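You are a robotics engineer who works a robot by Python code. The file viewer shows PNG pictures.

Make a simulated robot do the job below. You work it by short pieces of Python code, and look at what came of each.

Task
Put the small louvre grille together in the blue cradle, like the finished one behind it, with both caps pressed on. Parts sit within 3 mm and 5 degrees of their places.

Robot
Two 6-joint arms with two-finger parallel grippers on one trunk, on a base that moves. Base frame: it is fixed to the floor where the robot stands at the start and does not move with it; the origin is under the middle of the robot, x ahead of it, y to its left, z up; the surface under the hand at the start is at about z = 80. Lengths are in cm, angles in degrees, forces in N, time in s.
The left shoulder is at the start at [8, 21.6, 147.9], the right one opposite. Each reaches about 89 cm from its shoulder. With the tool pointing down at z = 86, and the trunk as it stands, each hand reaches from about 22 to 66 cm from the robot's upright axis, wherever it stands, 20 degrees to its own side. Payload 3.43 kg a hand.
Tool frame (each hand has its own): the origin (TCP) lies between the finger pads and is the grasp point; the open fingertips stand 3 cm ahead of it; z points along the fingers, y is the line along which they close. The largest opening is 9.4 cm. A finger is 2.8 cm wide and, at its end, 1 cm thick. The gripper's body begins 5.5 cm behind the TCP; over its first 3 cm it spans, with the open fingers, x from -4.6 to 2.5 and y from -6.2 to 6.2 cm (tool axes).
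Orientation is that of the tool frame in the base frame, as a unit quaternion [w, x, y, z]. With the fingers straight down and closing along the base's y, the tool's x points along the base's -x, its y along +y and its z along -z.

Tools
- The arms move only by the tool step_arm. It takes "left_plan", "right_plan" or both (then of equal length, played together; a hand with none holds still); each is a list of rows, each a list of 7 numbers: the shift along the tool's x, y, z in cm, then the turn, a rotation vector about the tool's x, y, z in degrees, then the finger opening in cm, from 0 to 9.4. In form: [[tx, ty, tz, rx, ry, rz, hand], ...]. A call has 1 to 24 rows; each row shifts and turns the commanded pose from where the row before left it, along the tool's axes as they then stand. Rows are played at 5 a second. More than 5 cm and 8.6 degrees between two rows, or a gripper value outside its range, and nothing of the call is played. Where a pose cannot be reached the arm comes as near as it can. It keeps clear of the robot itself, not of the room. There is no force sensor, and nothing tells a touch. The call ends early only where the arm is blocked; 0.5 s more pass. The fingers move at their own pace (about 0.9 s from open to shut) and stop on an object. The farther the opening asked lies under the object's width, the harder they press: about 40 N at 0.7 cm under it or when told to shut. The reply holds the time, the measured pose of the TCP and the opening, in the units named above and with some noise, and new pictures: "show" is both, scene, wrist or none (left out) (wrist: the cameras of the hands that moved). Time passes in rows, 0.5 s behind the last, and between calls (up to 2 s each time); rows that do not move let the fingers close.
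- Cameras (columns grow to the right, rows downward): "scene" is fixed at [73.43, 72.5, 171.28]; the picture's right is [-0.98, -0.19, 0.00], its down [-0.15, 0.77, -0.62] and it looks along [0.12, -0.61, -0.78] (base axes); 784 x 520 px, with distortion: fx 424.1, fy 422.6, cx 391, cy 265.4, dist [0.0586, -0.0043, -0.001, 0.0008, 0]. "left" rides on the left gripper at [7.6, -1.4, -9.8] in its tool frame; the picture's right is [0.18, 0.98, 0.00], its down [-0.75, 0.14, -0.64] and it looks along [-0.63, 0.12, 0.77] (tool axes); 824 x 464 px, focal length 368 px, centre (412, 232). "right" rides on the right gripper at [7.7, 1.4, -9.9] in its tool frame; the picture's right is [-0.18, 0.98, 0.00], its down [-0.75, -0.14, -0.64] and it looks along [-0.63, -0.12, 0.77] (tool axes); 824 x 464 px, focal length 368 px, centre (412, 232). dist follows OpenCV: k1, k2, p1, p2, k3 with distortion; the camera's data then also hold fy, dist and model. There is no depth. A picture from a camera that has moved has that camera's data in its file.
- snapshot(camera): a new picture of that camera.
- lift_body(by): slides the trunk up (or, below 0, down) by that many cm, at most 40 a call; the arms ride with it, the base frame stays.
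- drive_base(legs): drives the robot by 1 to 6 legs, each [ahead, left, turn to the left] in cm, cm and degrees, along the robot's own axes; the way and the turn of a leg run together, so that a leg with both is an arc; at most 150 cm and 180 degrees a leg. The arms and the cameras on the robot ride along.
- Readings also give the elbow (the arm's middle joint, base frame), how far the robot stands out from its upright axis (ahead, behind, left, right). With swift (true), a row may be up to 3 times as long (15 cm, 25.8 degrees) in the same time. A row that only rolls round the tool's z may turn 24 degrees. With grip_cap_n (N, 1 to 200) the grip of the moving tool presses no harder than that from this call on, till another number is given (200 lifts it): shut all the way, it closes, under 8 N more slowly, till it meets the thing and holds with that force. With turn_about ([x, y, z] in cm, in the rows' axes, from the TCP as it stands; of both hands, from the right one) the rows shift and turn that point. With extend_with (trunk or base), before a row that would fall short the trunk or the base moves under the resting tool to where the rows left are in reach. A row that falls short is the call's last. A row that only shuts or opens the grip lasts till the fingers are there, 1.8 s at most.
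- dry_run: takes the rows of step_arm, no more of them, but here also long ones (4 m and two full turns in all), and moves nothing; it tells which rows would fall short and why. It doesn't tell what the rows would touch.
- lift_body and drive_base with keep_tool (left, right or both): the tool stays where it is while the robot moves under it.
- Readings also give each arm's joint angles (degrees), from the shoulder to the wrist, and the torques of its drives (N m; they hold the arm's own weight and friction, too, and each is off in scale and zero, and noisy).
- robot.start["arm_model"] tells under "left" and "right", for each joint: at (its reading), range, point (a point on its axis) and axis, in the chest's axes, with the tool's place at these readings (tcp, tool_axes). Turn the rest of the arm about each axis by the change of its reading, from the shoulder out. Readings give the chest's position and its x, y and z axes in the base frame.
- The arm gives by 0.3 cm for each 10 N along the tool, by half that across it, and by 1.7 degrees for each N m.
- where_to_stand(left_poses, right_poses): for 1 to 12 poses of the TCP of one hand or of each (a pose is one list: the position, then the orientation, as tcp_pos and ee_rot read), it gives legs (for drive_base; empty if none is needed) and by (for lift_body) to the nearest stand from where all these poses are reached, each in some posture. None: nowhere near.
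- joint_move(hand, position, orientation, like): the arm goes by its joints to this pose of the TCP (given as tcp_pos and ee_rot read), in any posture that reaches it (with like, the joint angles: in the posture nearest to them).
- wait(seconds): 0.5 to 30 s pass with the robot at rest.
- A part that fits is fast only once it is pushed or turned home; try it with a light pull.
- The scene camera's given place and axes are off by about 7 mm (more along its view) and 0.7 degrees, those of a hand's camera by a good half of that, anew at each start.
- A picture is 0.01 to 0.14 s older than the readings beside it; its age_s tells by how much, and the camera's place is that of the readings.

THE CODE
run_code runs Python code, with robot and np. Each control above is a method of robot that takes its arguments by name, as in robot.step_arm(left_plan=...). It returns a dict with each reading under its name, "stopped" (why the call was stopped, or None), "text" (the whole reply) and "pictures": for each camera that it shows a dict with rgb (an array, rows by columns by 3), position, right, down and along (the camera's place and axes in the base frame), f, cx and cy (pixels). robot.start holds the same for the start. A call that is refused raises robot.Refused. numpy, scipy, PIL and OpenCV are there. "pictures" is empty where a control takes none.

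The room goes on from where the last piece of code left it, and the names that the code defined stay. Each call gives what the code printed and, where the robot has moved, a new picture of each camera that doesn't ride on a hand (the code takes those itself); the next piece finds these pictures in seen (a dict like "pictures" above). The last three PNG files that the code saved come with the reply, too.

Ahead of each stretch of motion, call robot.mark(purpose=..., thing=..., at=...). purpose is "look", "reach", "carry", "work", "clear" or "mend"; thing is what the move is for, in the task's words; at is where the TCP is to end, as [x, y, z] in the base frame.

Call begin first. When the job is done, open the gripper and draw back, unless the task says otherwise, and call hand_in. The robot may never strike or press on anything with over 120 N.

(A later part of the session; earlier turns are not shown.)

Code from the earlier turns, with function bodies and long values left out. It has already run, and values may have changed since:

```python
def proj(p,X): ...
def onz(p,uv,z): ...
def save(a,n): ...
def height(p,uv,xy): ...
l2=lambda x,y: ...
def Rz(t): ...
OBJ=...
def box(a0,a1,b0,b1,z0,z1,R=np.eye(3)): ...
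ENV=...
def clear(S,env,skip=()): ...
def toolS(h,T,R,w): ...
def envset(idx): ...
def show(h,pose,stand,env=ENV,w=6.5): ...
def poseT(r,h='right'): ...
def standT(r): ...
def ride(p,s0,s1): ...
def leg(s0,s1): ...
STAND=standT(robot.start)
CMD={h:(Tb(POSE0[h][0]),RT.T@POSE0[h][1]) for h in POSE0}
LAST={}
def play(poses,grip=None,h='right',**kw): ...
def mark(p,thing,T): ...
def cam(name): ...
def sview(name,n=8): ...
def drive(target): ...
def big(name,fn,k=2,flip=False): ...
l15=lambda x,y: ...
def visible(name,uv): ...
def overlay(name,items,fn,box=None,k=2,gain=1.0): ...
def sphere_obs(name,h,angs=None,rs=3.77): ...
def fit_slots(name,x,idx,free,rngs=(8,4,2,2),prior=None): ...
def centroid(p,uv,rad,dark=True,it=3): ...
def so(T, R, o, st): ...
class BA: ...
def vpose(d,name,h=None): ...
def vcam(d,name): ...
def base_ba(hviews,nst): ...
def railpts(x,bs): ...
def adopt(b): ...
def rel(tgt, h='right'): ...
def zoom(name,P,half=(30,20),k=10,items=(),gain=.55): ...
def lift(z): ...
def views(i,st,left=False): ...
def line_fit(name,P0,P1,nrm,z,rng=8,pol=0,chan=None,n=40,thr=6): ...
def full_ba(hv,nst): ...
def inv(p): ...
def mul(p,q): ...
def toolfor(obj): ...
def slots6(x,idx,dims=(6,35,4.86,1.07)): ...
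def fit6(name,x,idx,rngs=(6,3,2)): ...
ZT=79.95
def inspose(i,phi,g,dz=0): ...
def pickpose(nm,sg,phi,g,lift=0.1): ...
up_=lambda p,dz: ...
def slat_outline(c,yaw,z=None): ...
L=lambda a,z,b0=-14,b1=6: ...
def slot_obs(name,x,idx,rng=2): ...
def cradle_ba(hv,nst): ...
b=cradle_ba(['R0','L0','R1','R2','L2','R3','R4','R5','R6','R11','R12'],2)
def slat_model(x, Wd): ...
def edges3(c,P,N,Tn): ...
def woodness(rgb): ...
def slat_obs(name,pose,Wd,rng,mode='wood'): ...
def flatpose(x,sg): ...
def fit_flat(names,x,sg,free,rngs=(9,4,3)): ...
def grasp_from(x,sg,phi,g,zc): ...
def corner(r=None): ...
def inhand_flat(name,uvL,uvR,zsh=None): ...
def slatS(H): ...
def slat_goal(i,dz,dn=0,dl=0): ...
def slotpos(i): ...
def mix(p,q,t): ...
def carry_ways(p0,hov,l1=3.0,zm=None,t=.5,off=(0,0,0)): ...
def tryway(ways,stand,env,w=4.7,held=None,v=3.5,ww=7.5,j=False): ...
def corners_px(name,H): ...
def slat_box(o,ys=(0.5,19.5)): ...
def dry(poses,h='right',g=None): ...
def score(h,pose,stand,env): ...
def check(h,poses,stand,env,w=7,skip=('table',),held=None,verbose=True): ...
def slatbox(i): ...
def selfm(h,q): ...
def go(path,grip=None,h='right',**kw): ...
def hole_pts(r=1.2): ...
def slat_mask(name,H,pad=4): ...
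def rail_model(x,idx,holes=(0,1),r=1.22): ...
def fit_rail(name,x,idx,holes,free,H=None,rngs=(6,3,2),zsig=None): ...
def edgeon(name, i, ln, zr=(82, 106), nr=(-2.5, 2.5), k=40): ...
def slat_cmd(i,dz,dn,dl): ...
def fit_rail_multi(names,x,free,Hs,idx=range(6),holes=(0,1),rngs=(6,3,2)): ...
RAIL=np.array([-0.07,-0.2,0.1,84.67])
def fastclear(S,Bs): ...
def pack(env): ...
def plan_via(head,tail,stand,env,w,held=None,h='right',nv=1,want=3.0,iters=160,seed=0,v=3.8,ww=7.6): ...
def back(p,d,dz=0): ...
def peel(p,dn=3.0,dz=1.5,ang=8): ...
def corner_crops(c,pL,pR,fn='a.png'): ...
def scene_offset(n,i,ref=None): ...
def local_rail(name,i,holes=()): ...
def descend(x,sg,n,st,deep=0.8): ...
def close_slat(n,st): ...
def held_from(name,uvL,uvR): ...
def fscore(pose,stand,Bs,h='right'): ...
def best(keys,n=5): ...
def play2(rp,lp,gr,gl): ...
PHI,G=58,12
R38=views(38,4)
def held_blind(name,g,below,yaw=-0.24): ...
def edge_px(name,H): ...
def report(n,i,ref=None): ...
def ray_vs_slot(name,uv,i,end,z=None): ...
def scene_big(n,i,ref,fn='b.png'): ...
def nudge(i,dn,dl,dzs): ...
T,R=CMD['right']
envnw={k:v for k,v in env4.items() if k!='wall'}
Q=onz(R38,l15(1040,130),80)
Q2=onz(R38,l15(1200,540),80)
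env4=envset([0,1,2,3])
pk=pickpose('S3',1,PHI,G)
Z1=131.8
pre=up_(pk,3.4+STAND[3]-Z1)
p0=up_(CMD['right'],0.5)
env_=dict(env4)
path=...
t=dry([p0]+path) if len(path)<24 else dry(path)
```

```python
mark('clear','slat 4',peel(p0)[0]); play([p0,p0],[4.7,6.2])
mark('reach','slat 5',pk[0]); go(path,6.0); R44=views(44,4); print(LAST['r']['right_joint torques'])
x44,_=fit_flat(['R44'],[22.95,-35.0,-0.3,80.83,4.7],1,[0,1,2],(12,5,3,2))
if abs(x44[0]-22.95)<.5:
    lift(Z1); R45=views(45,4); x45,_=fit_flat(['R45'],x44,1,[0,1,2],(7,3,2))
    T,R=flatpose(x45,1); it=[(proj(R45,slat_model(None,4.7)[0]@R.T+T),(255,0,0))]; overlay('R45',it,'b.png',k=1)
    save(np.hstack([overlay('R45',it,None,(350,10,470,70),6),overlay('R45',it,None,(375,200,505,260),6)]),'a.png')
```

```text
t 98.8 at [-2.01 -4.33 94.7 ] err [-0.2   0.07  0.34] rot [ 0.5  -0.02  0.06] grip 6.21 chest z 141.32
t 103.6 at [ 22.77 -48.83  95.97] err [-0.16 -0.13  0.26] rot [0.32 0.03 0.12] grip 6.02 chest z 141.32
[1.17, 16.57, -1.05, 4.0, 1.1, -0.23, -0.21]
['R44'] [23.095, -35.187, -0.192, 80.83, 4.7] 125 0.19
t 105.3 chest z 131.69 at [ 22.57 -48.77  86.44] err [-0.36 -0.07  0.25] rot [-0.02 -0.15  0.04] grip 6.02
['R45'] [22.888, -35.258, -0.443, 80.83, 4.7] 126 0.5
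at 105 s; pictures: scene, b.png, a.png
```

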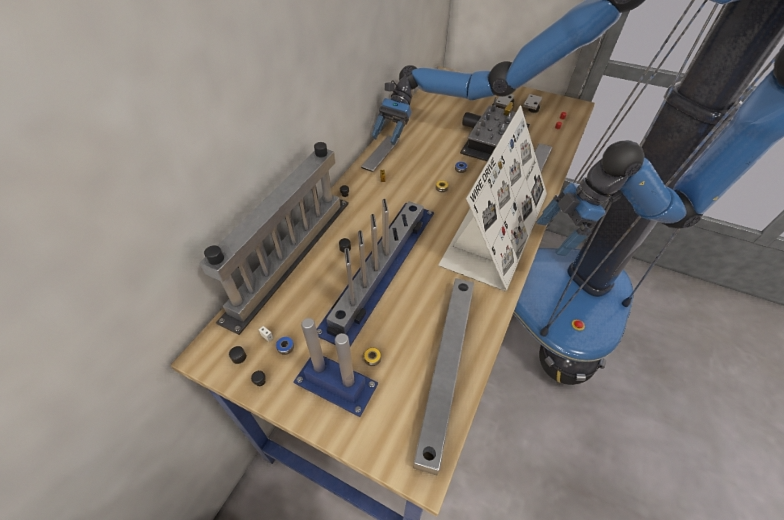

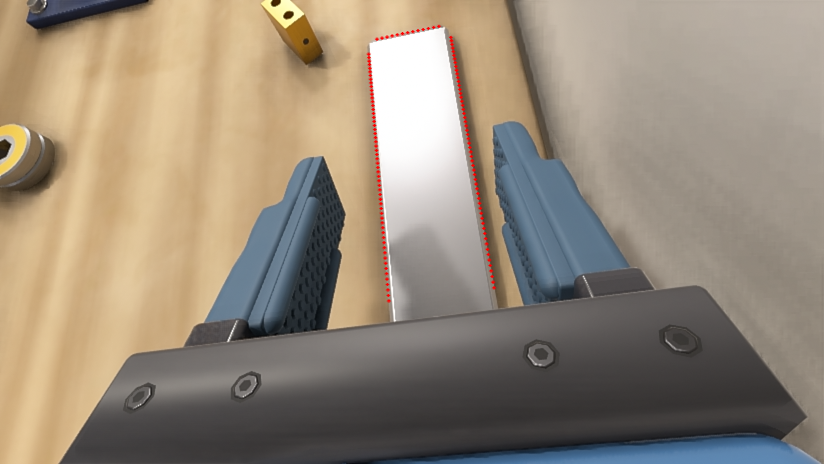

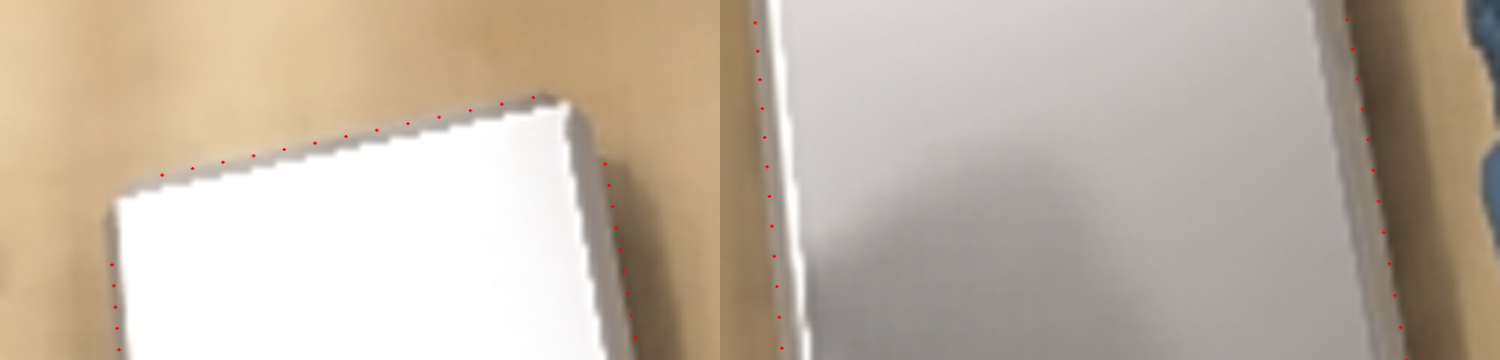

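```python
x45[0]-=0.02
tg=grasp_from(x45,1,PHI,G,80.03); c_=rel(tg)
go([up_(c_,2.0),up_(c_,0.7),up_(c_,0.15),c_],5.8); print('corner',corner(),LAST['r']['right_joint torques'],'miss',poseT(LAST['r'])[0]-tg[0])
R46=views(46,4); T,R=flatpose(x45,1); it=[(proj(R46,slat_model(None,4.7)[0]@R.T+T),(255,0,0))]
save(np.vstack([overlay('R46',it,None,(335,0,515,40),8,.8),overlay('R46',it,None,(335,170,515,210),8,.8)]),'a.png')
```

```text
t 106.5 at [ 22.96 -48.99  82.87] err [-0.17 -0.    0.32] rot [ 0.11  0.24 -0.06] grip 5.81 chest z 131.69
corner [ 22.95 -47.18  80.1 ] [1.66, 16.23, -0.83, 4.12, 1.14, -0.21, -0.24] miss [0.19 0.07 0.06]
at 106 s; pictures: scene, a.png
```

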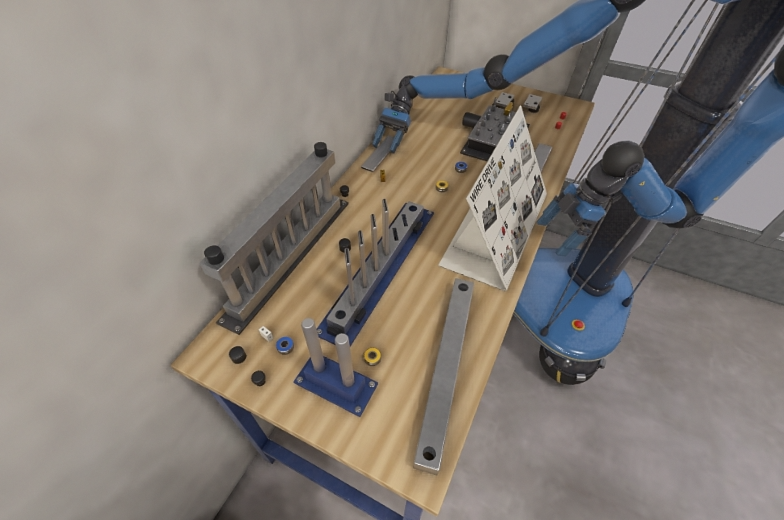

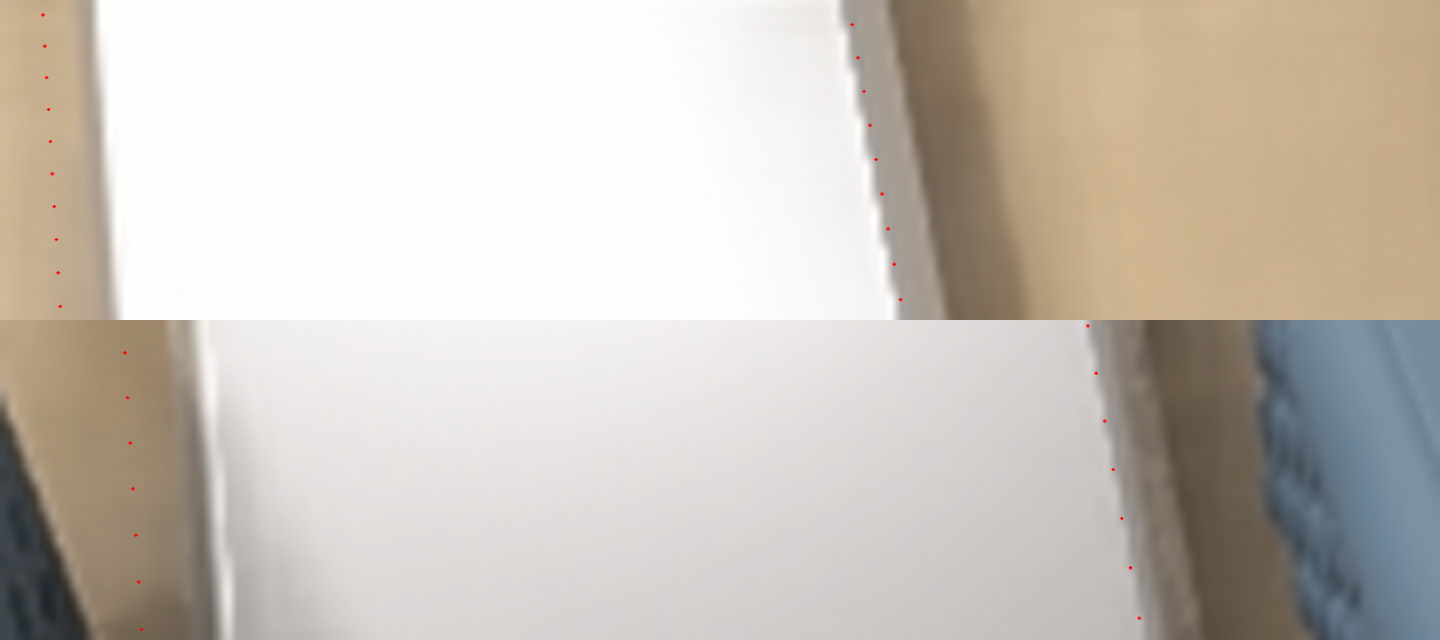

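```python
play([CMD['right']],3.4); R47=views(47,4)
HELD=held_blind('R47',11.95,0.75,0.0)
it=[(edge_px('R47',HELD),(255,0,0))]; save(np.vstack([overlay('R47',it,None,(335,0,515,40),8,.8),overlay('R47',it,None,(335,170,515,210),8,.8)]),'a.png')
if 4.6<LAST['r']['right_grip_width']<4.8:
    mark('carry','slat 5',toolfor(slat_goal(4,-3.8))[0]); lift(150.5)
    p0=CMD['right']; hov=toolfor(slat_goal(4,1.2)); hov=(hov[0]+[0.2,0.08,-0.2],hov[1])
    path=plan_via([p0,(p0[0]+[-3,1.5,0.3],p0[1])],[up_(hov,2.0),hov],STAND,env4,4.7,held=slatS(HELD),nv=2,want=3.0,iters=400)
    ok=check('right',path[:-2],STAND,env4,4.7,(),slatS(HELD)); check('right',path[2:-2],STAND,env4,4.7,(),slatS(HELD)); check('right',[toolfor(slat_goal(4,d)) for d in (1,-4.1)],STAND,env4,6.4)
    print(len(path),np.array([p[0] for p in path]).round(1).tolist())
```

```text
t 107.0 at [ 22.99 -48.99  82.86] err [-0.14 -0.    0.31] rot [ 0.11  0.24 -0.06] grip 4.68 chest z 131.69
t 109.9 chest z 150.33 at [ 22.84 -49.   101.42] err [-0.29 -0.01  0.06] rot [ 0.08  0.13 -0.2 ] grip 4.68
right 20 rows; arm (3.3, 'wall', 0) tool (2.6, 'sign', 19) held (2.8, 'brail', 19) joints 31.8 self 8.6 dq 10 q [ -9.  33.  59. -15. -66.  38.]
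right 18 rows; arm (6.1, 'sign', 11) tool (2.6, 'sign', 17) held (2.8, 'brail', 17) joints 31.8 self 8.6 dq 5 q [ -9.  33.  59. -15. -66.  38.]
right 2 rows; arm (3.7, 'sign', 1) tool (2.3, 'sign', 0) held (99, '') joints 31.7 self 14.1 dq 18 q [-11.  39.  34. -23. -48.  44.]
22 [[22.1, -48.4, 101.5], [20.0, -46.9, 101.7], [18.5, -44.9, 101.8], [17.3, -42.7, 101.9], [16.0, -40.6, 102.0], [14.7, -38.5, 102.1], [13.5, -36.4, 102.2], [12.3, -34.5, 102.3], [11.3, -32.8, 102.5], [10.2, -31.0, 102.6], [9.2, -29.3, 102.7], [8.2, -27.6, 102.8], [7.1, -25.8, 102.9], [6.1, -24.1, 102.9], [4.9, -22.1, 102.8], [3.7, -20.0, 102.6], [2.5, -17.9, 102.3], [1.3, -15.9, 102.1], [0.1, -13.8, 101.9], [-1.1, -11.8, 101.5], [-1.7, -10.7, 100.4], [-1.9, -10.5, 99.5]]
at 110 s; pictures: scene, a.png
```

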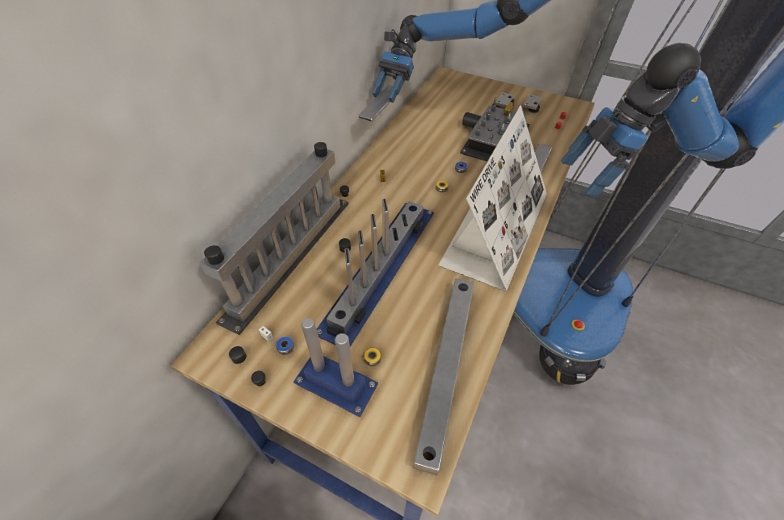

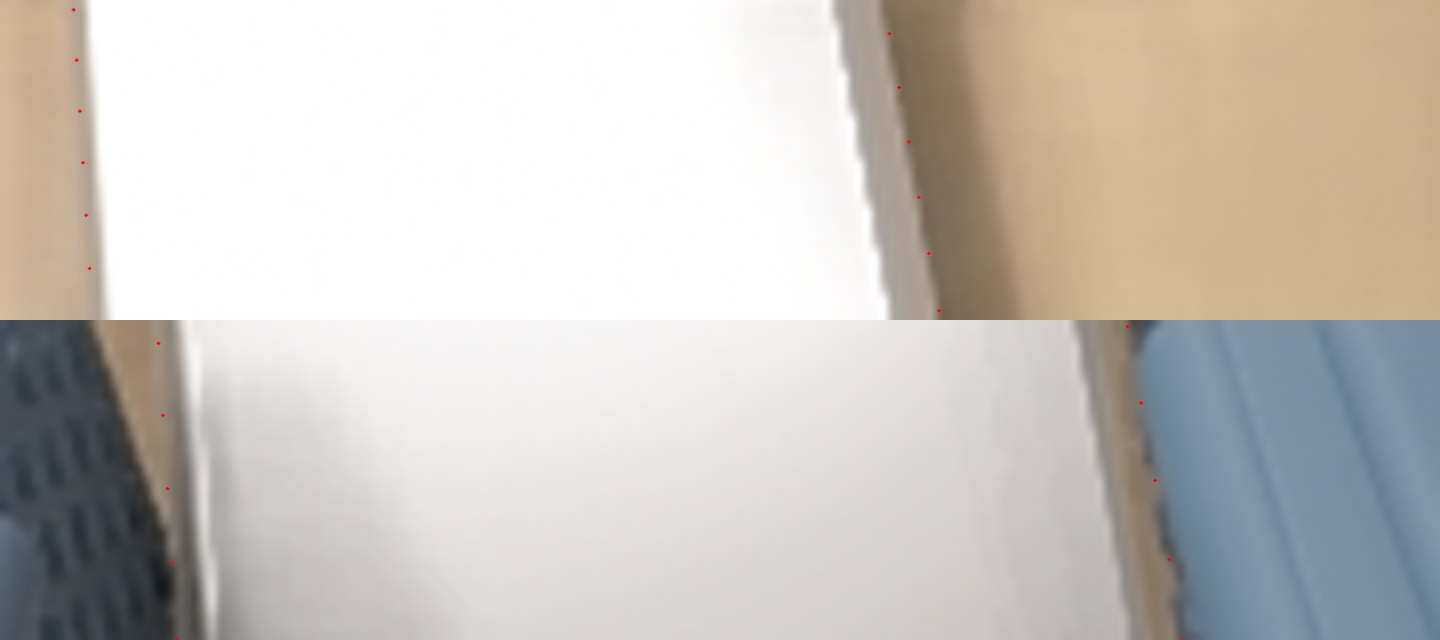

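```python
sview('S48'); go(path); R49=views(49,4); report(49,4,'S48'); scene_big(49,4,'S48')
def profiles(ref,n,i):
    for nm,z0,z1 in ((ref,84.8,85.4),(n,86.8,87.8),(n,88,89),(n,91,92.5),(n,94,95)):
        a,ns,zs=edgeon(nm,i,-2.35,(z0,z1),(-1.2,1.21),5); print(nm,z0,a.astype(float).mean((0,2)).round(0).astype(int).tolist(),(a[...,0].astype(float)-a[...,2]).mean(0).round(0).astype(int).tolist())
profiles('S48','S49',4)
```

```text
t 114.7 at [ -2.28 -10.52  99.72] err [-0.39 -0.04  0.21] rot [0.34 0.09 0.1 ] grip 4.68 chest z 150.33
foot (along slot, up, toward hand) [-0.23  1.22  0.11] rot [ 0.13  0.1  -0.33] torque [1.37, 17.04, -1.29, 5.22, -0.22, 0.45, -0.29]
S48 84.8 [105, 105, 112, 97, 57, 19, 26, 36, 40, 74, 106, 118, 115] [6, 5, 5, 4, 3, 2, 1, 1, 1, 2, 2, 3, 3]
S49 86.8 [81, 71, 69, 69, 79, 95, 106, 108, 104, 98, 97, 100, 104] [6, 7, 8, 11, 15, 19, 22, 23, 21, 16, 10, 7, 5]
S49 88 [75, 75, 87, 90, 88, 93, 106, 107, 102, 100, 101, 101, 101] [7, 11, 15, 19, 22, 23, 24, 24, 21, 16, 11, 8, 6]
S49 91 [86, 102, 100, 99, 87, 87, 107, 106, 104, 103, 102, 102, 106] [32, 30, 29, 27, 26, 25, 24, 24, 20, 15, 10, 8, 6]
S49 94 [117, 105, 99, 103, 87, 88, 99, 99, 104, 88, 83, 102, 103] [51, 42, 35, 30, 26, 24, 23, 22, 19, 12, 6, 3, 2]
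at 115 s; pictures: scene, a.png, b.png
```

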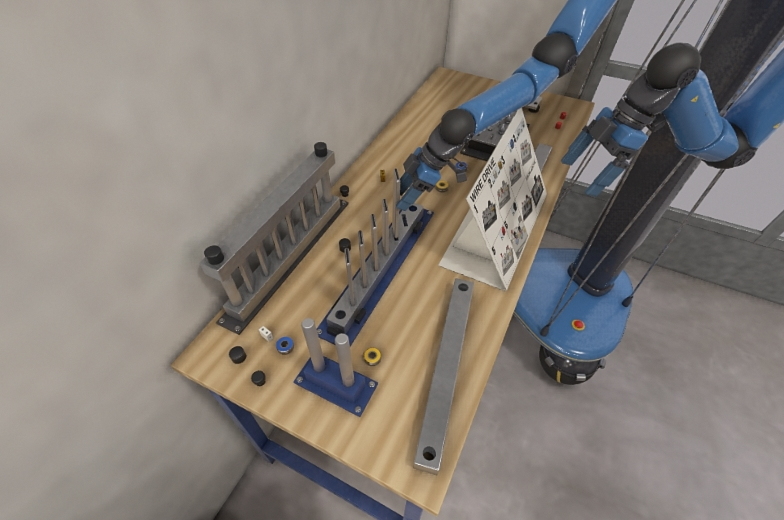

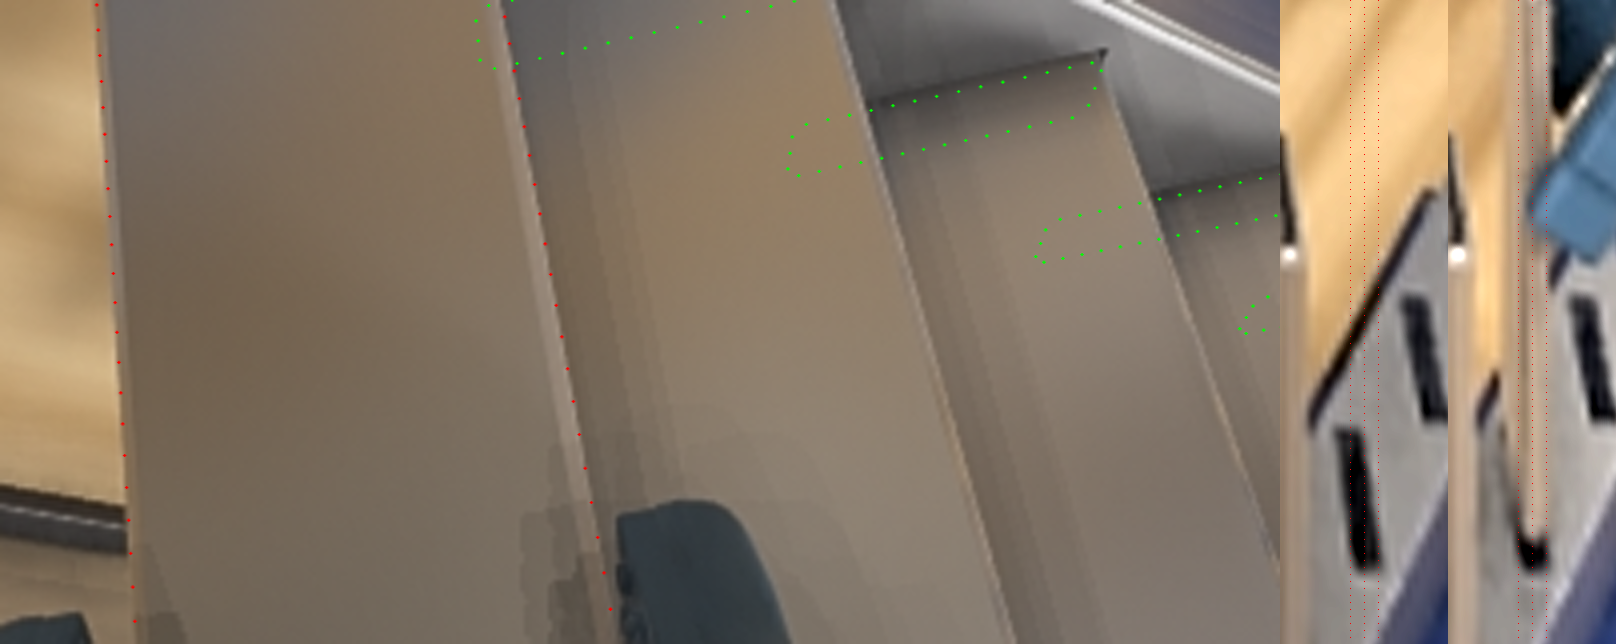

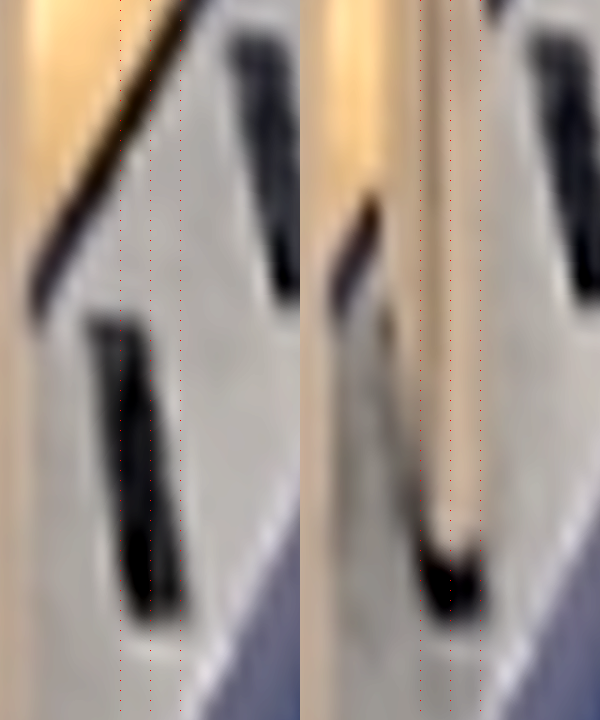

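```python
print('slot2 corner miss',ray_vs_slot('R49',(320+1108/4-.5,48/4-.5),2,-1),ray_vs_slot('R49',(320+1108/4-.5,48/4-.5),2,-1,RAIL[3]-.15))
go(nudge(4,0.0,0.12,(0.4,1.2,2.0))); R50=views(50,4); report(50,4)
```

```text
slot2 corner miss [0.03 0.23] [-0.06  0.07]
t 115.6 at [ -2.15 -10.69  97.89] err [-0.33 -0.12  0.38] rot [0.21 0.3  0.2 ] grip 4.68 chest z 150.33
foot (along slot, up, toward hand) [-0.02 -0.62  0.16] rot [-0.13  0.2  -0.35] torque [1.7, 18.42, -0.74, 5.18, -0.26, 0.54, -0.31]
at 116 s; pictures: scene, a.png
```

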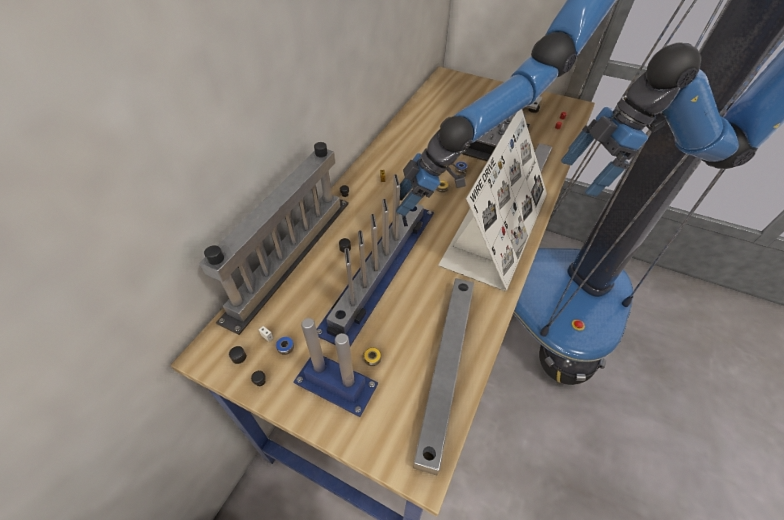

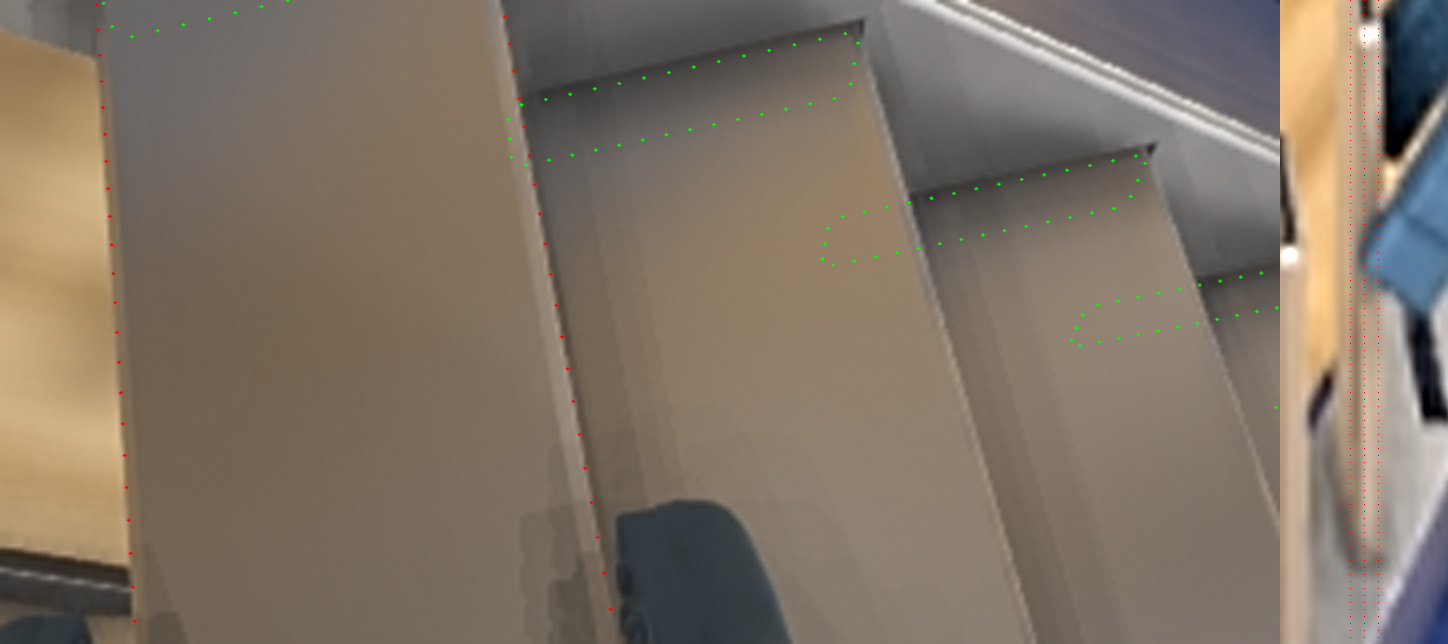

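```python
T,R=CMD['right']
go([(T+[0,0,-d],R) for d in (0.7,1.7,2.7,3.25,3.55)]); R51=views(51,4); report(51,4)
R1=cam('R1'); print('wd plate',onz(R1,l15(182,335),80.4),onz(R1,l15(551,474),80.4),'block',onz(R1,l15(178,425),86),'S6 end',onz(R1,l15(655,420),80.8),onz(R1,l15(625,453),80.8),'edge',onz(R1,l15(492,343),80.8))
env5=envset(range(5)); C2=(-67,-49,30,STAND[3]); OBJ['S6']=(-26.35,-64.7,0.3); pk=pickpose('S6',1,PHI,G)
print(show('right',pk,C2,env5),[show('right',inspose(5,PHI,G,d),C2,env5) for d in (0,5)])
lg,sp=leg(STAND,C2); print(lg)
for dz in (12,15):
    tr=ride(up_(pk,dz),C2,STAND); print(tr[0]); check('right',[ride(tr,STAND,s) for s in sp],sp,env5,6.2)
check('left',[ride(CMD['left'],STAND,s) for s in sp],sp,env5,9.4); lC2=ride(CMD['left'],STAND,C2); print(lC2[0])
```

```text
t 116.8 at [ -1.98 -10.6   94.84] err [-0.17 -0.03  0.88] rot [ 0.54 -0.34  0.09] grip 4.68 chest z 150.67
foot (along slot, up, toward hand) [ 0.03 -3.64 -0.2 ] rot [ 0.59  0.09 -0.25] torque [0.4, 13.25, -0.75, 2.06, 0.64, 0.06, -0.25]
wd plate [-18.48 -84.51  80.4 ] [-18.89 -58.38  80.4 ] block [-17.89 -81.67  86.  ] S6 end [-28.86 -55.55  80.8 ] [-24.67 -55.25  80.8 ] edge [-28.92 -68.3   80.8 ]
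([74.0, 7.0, 47.0, 38.0, -100.0, 36.0], (6.3, 'wd'), (4.5, 'wd')) [([-17.0, 45.0, 22.0, -10.0, -36.0, 18.0], (3.9, 'sign'), (2.8, 's4')), ([-17.0, 37.0, 46.0, -8.0, -53.0, 15.0], (6.3, 'sign'), (2.4, 'sign'))]
[-0.0643403082215742, 18.43851201448505, -25.834678526137765]
[ -9.63 -62.28  94.83]
right 16 rows; arm (12.3, 'wd', 0) tool (2.7, 'wd', 0) held (99, '') joints -5.3 self 5.3 dq 0 q [  74.   -4.   85.   44. -120.   55.]
[ -9.63 -62.28  97.83]
right 16 rows; arm (14.9, 'wd', 0) tool (5.7, 'wd', 0) held (99, '') joints -9.2 self 4.6 dq 0 q [  74.   -5.   92.   47. -124.   59.]
left 16 rows; arm (30.4, 'prop', 15) tool (13.0, 'prop', 15) held (99, '') joints 3.3 self 3.0 dq 0 q [ -15.    2.  132.    0. -112.   -2.]
[-34.12 -16.24 114.86]
at 117 s; pictures: scene, a.png
```

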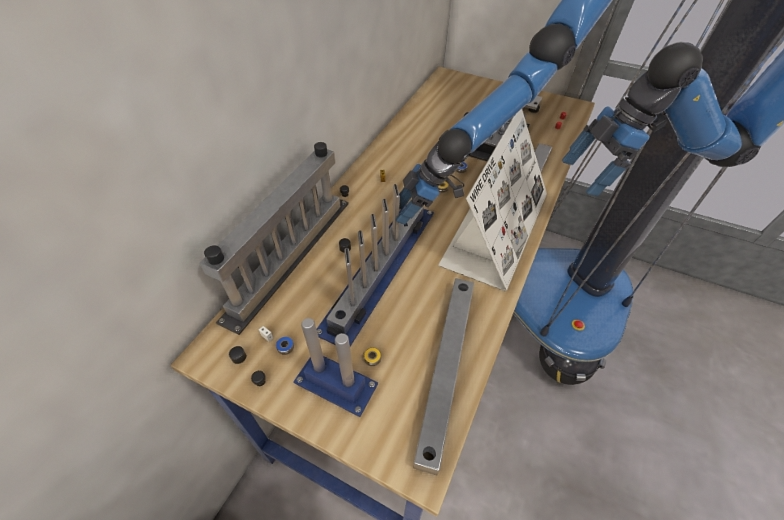

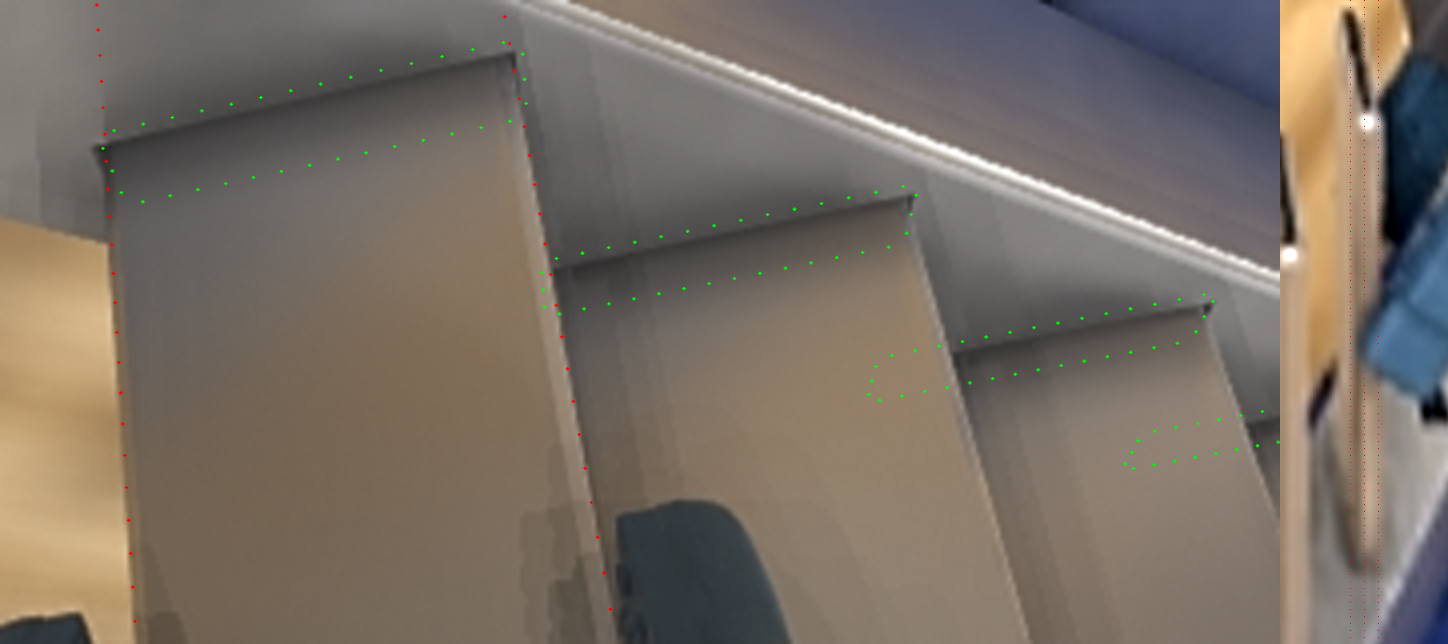

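```python
ENV['wd']=box(-18.3,-0.5,-86,-57,ZT,89.5); env5=envset(range(5))
C2=(-66,-48,30,STAND[3]); lg,sp=leg(STAND,C2)
print(show('right',pk,C2,env5),[show('right',inspose(5,PHI,G,d),C2,env5) for d in (0,5)])
trC=up_(pickpose('S6',1,30,G+2),15); tr=ride(trC,C2,STAND); print(tr[0]); ok2=check('right',[ride(tr,STAND,s) for s in sp],sp,env5,6.2)
tryway([trC,up_(pk,6.5),up_(pk,3.4)],C2,env5,6.2)
p0=up_(CMD['right'],0.5)
path=plan_via([p0,peel(p0,3.0,2.0,6)],[tr],STAND,env5,6.2,nv=2,want=3.2,iters=400,v=4.2,ww=7.8)
ok=check('right',path[2:],STAND,env5,6.2); t=dry(path); print(t,len(path)); print(np.array([p[0] for p in path]).round(1).tolist())
```

```text
([77.0, 7.0, 47.0, 36.0, -101.0, 34.0], (5.3, 'wd'), (3.4, 'wd')) [([-17.0, 38.0, 36.0, -9.0, -43.0, 17.0], (2.9, 'sign'), (2.8, 's4')), ([-17.0, 34.0, 53.0, -8.0, -55.0, 14.0], (5.9, 'sign'), (2.4, 'sign'))]
[ -9.88 -64.06  98.35]
right 16 rows; arm (16.0, 'sign', 0) tool (5.7, 'wd', 0) held (99, '') joints -1.2 self 0.1 dq 0 q [  67.  -13.  112.   26. -116.   61.]
right 7 rows; arm (7.3, 'wd', 6) tool (3.5, 'wd', 6) held (99, '') joints -1.1 self 0.4 dq 11 q [  77.    2.   61.   38. -108.   40.]
right 20 rows; arm (3.2, 'sign', 3) tool (3.0, 'sign', 0) held (99, '') joints -1.2 self 0.1 dq 8 q [  67.  -13.  112.   26. -116.   61.]
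right hand would fall short: row 21, 22 (row 21: joint 5 at its end (1 is at the shoulder); short by 0.8 cm and 1.0 degrees; no clear posture reaches the last pose from here; it does with the base -7.1 cm ahead and 7.1 to the left; with extend_with the robot looks for a place from which the rows are in reach) 22
[[-2.5, -11.3, 95.2], [-3.3, -13.3, 96.4], [-2.2, -16.9, 96.6], [-0.6, -20.6, 96.6], [0.9, -24.4, 96.5], [2.5, -28.1, 96.4], [3.5, -31.2, 96.4], [3.3, -32.7, 96.5], [2.8, -33.9, 96.7], [2.3, -35.1, 96.8], [1.8, -36.2, 96.9], [1.3, -37.4, 97.1], [0.8, -38.6, 97.2], [0.3, -39.8, 97.3], [-0.4, -41.5, 97.5], [-1.8, -44.8, 97.6], [-3.4, -48.6, 97.8], [-4.9, -52.3, 97.9], [-6.5, -56.1, 98.0], [-8.1, -59.8, 98.2], [-9.3, -62.8, 98.3], [-9.9, -64.1, 98.3]]
at 117 s; pictures: scene
```

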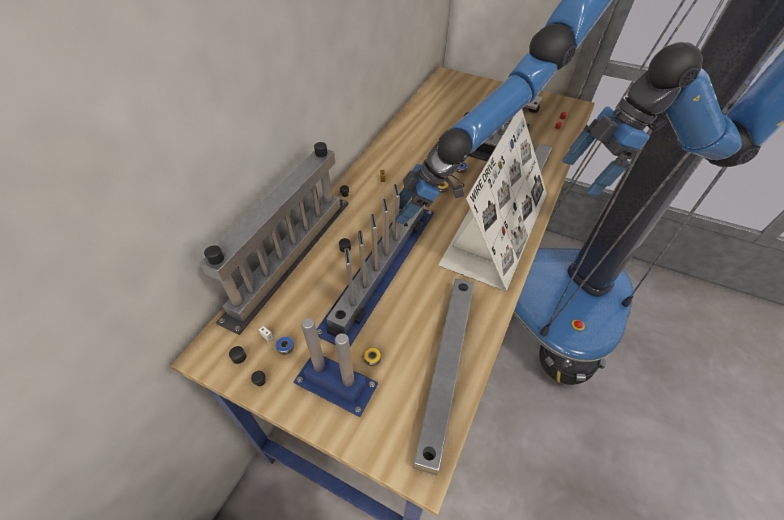

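```python
C2=(-66.5,-48.6,30,STAND[3]); lg,sp=leg(STAND,C2)
print(show('right',pk,C2,env5),[show('right',inspose(5,PHI,G,d),C2,env5) for d in (0,5)])
trC=up_(pickpose('S6',1,20,G+4),13); trC=(trC[0]+[8,0,0],Rz(np.radians(25))@trC[1]); tr=ride(trC,C2,STAND); print(trC[0],tr[0]); ok2=check('right',[ride(tr,STAND,s) for s in sp],sp,env5,6.2)
pth=plan_via([trC],[up_(pk,5.5),up_(pk,3.4)],C2,env5,6.2,nv=1); ok3=check('right',pth,C2,env5,6.2)
path=plan_via([p0,peel(p0,3.0,2.0,6)],[tr],STAND,env5,6.2,nv=1,want=3.2,iters=300,v=4.2,ww=7.8)
ok=check('right',path[2:],STAND,env5,6.2); t=dry(path); print(t,len(path)); print(np.array([p[0] for p in path]).round(1).tolist())
```

```text
([75.0, 7.0, 47.0, 37.0, -101.0, 35.0], (5.3, 'wd'), (3.4, 'wd')) [([-17.0, 41.0, 30.0, -10.0, -40.0, 18.0], (3.3, 'sign'), (2.8, 's4')), ([-17.0, 36.0, 49.0, -8.0, -54.0, 15.0], (6.1, 'sign'), (2.4, 'sign'))]
[-18.57 -70.41  96.35] [ -1.86 -61.09  96.35]
right 16 rows; arm (12.6, 'sign', 0) tool (3.7, 'wd', 0) held (99, '') joints 2.0 self 7.4 dq 0 q [  52.    0.   98.   15. -113.   47.]
right 9 rows; arm (7.3, 'wd', 8) tool (2.4, 'wd', 1) held (99, '') joints 2.7 self 1.8 dq 9 q [  75.    2.   61.   39. -108.   41.]
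right 15 rows; arm (3.2, 'sign', 3) tool (3.2, 's4', 0) held (99, '') joints 2.0 self 5.9 dq 7 q [  52.    0.   98.   15. -113.   47.]
every row is in reach 17
[[-2.6, -11.3, 95.3], [-3.2, -13.5, 96.5], [-1.9, -17.2, 96.7], [-0.2, -21.1, 96.7], [1.5, -25.0, 96.8], [3.2, -28.8, 96.8], [4.8, -32.7, 96.8], [5.2, -36.2, 96.7], [4.4, -39.3, 96.7], [3.6, -42.3, 96.6], [2.7, -45.4, 96.6], [1.8, -48.4, 96.5], [0.9, -51.5, 96.5], [0.0, -54.6, 96.5], [-0.9, -57.6, 96.4], [-1.6, -60.0, 96.4], [-1.9, -61.1, 96.3]]
at 117 s; pictures: scene
```

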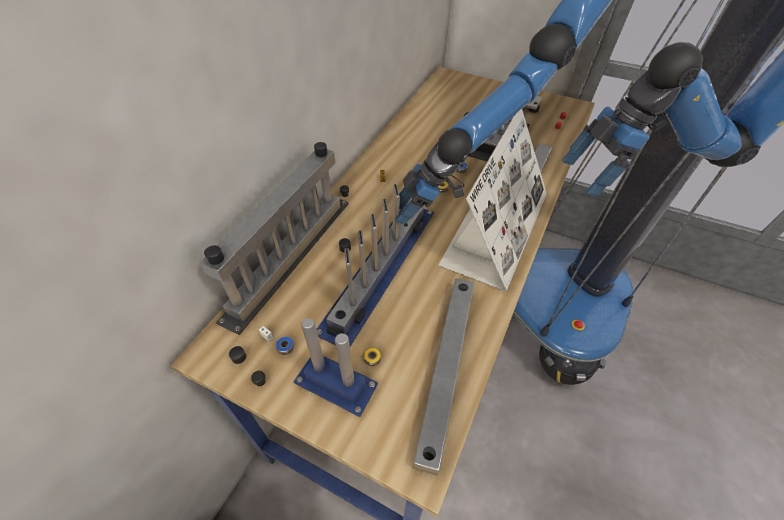

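```python
R0c=cam('R0'); q=onz(R0c,l2(125,455),b.p['wdpad'][2]-.3); hp=height(R0c,l2(68,497),q); print(b.p['wdpad'],q,hp)
if hp[0]<91:
    mark('clear','slat 5',peel(p0)[0]); play([p0,p0],[4.7,6.2])
    mark('reach','slat 6',pk[0]); go(path,6.2); views(52,4)
    drive(C2); R53=views(53,5); big('R53','a.png',1.5)
```

```text
[ -7.45 -67.67  85.89] [ -4.65 -73.08  85.59] (np.float64(88.97927504075884), np.float64(0.2464469222247509))
t 118.2 at [ -1.96 -10.69  94.76] err [-0.15 -0.12  0.3 ] rot [0.14 0.27 0.06] grip 6.20 chest z 150.61
t 122.2 at [ -2.12 -61.18  96.57] err [-0.26 -0.09  0.22] rot [0.04 0.01 0.06] grip 6.20 chest z 150.61
t 124.4 stand [-66.46 -48.35  29.87 150.65] at [-19.07 -70.6   96.62] err [-0.42 -0.07  0.23] rot [0.01 0.08 0.21] grip 6.20
at 124 s; pictures: scene, a.png
```

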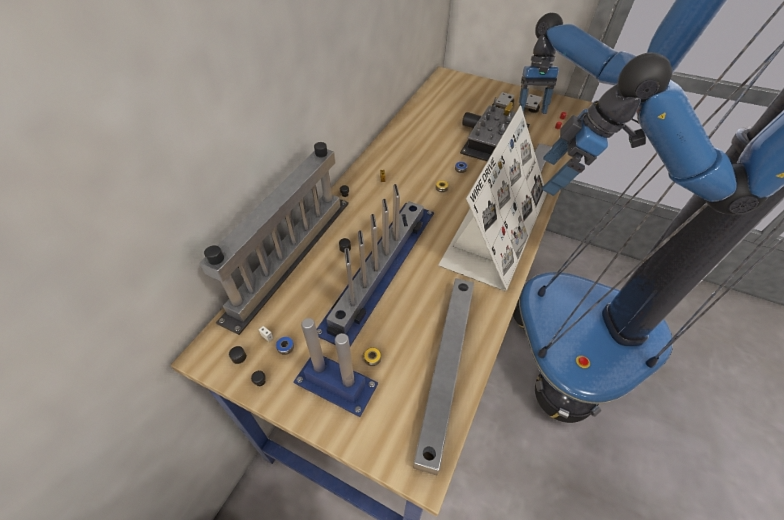

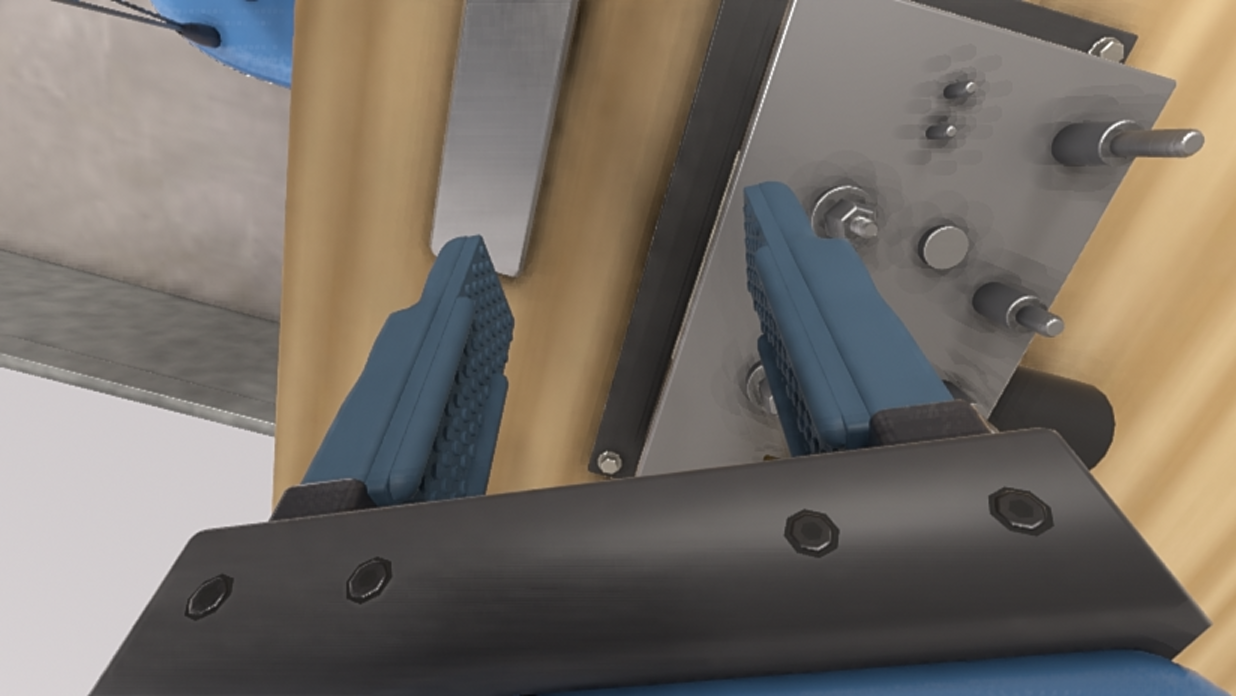

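```python
import inspect
PHI,G=58,12
pk=pickpose('S6',1,PHI,G); env5=envset(range(5))
path=plan_via([CMD['right']],[up_(pk,5.5),up_(pk,3.4)],STAND,env5,6.2,nv=1)
print(check('right',path,STAND,env5,6.2)); print(dry(path,'right',6.2)); print(np.array([p[0] for p in path]).round(1))
```

```text
right 9 rows; arm (7.3, 'wd', 8) tool (2.4, 'wd', 1) held (99, '') joints 2.7 self 1.9 dq 9 q [  75.    2.   61.   38. -108.   41.]
(7.3, 2.4, 99, np.float64(2.6886210985068573), np.float64(8.696557479526334), np.float64(1.886257748296206))
every row is in reach
[[-19.8 -70.7  95.9]
 [-22.5 -71.   94.7]
 [-25.8 -71.4  93.2]
 [-27.3 -71.2  92. ]
 [-27.2 -70.5  90.9]
 [-26.9 -69.7  89.9]
 [-26.7 -69.   88.8]
 [-26.6 -68.6  87.2]
 [-26.6 -68.5  86.2]]
at 124 s; pictures: scene
```

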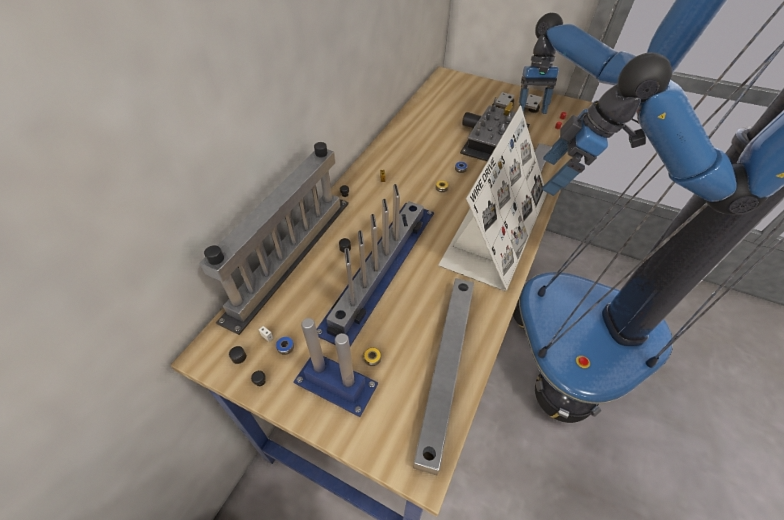

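```python
mark('reach','sixth slat',pk[0]); r=go(path,5.8)
views(54,5)
x,ob=fit_flat(['R54'],[-26.7,-54.8,0.3,80.83,4.7],1,[0,1,2],(12,5,3,2))
T,R=flatpose(x,1); P=slat_model(None,4.7)[0]@R.T+T
overlay('R54',[(proj(cam('R54'),P),(255,0,0)),(ob[0][0][ob[0][2]],(0,255,0))],'a.png',None,2)
```

```text
t 127.2 at [-26.91 -68.59  86.29] err [-0.33 -0.09  0.06] rot [-0.1   0.15 -0.11] grip 5.80 chest z 150.66
['R54'] [-26.35, -54.907, 0.087, 80.83, 4.7] 110 0.14
at 127 s; pictures: scene, a.png
```

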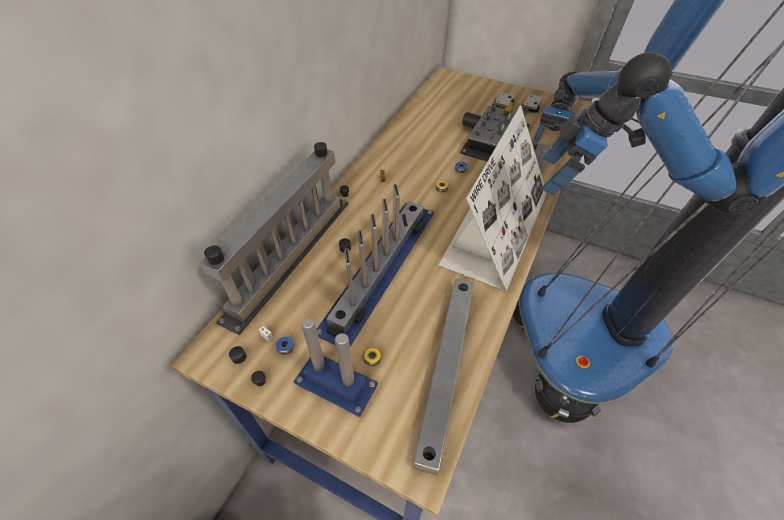

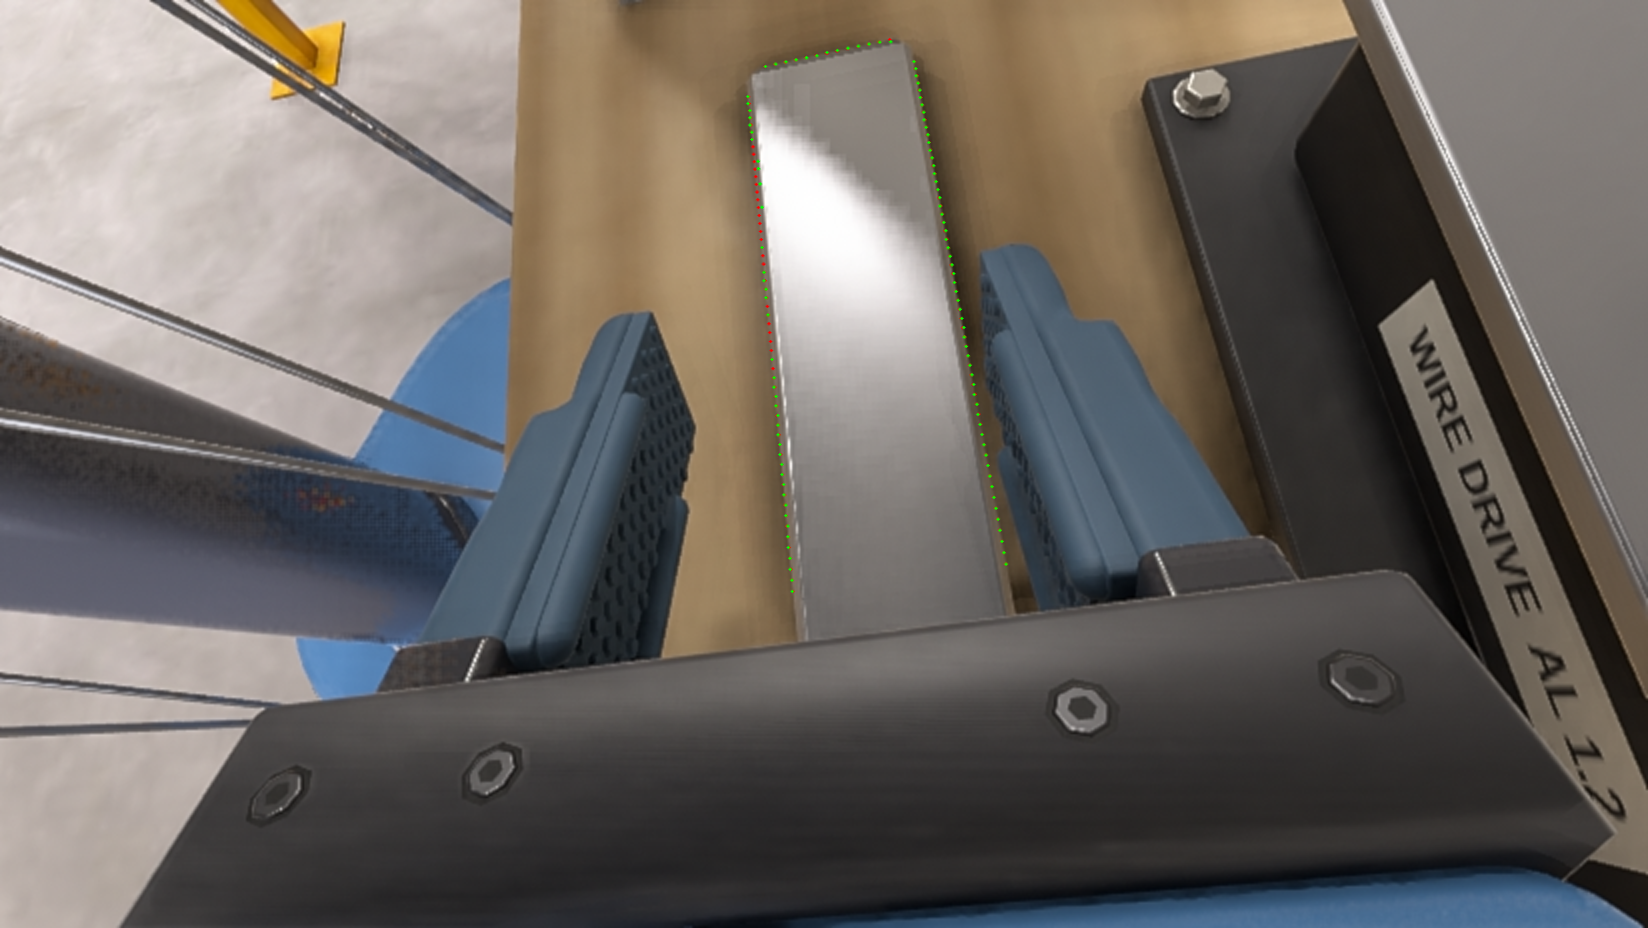

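```python
tg=grasp_from(x,1,PHI,G,80.03); c_=rel(tg)
print(tg[0], onz(cam('R54'),l2((1230,500)),80.5) if True else None)
mark('reach','sixth slat',tg[0])
r=go([up_(c_,2),up_(c_,.7),up_(c_,.15),c_],5.8)
r=play([CMD['right']],3.4)
views(55,5); big('R55','a.png',2); print(poseT(LAST['r'])[0]-tg[0])
```

```text
Traceback (most recent call last):
  File "code117", line 2, in <module>
    print(tg[0], onz(cam('R54'),l2((1230,500)),80.5) if True else None)
                                ~~^^^^^^^^^^^^
TypeError: <lambda>() missing 1 required positional argument: 'y'
at 127 s; pictures: none, as the robot has not moved
```

```python
print(tg[0], onz(cam('R54'),l2(1230,500),80.5))
mark('reach','sixth slat',tg[0])
r=go([up_(c_,2),up_(c_,.7),up_(c_,.15),c_],5.8)
r=play([CMD['right']],3.4)
views(55,5); big('R55','a.png',2); print(poseT(LAST['r'])[0]-tg[0])
```

```text
[-26.33 -68.71  82.81] [-19.04 -69.09  80.5 ]
t 128.3 at [-26.42 -68.8   82.91] err [-0.43 -0.18  0.17] rot [-0.2   0.29 -0.01] grip 5.80 chest z 150.66
t 129.1 at [-26.39 -68.8   82.92] err [-0.39 -0.18  0.18] rot [-0.07 -0.13 -0.05] grip 4.69 chest z 150.66
[-0.06 -0.09  0.11]
at 129 s; pictures: scene, a.png
```

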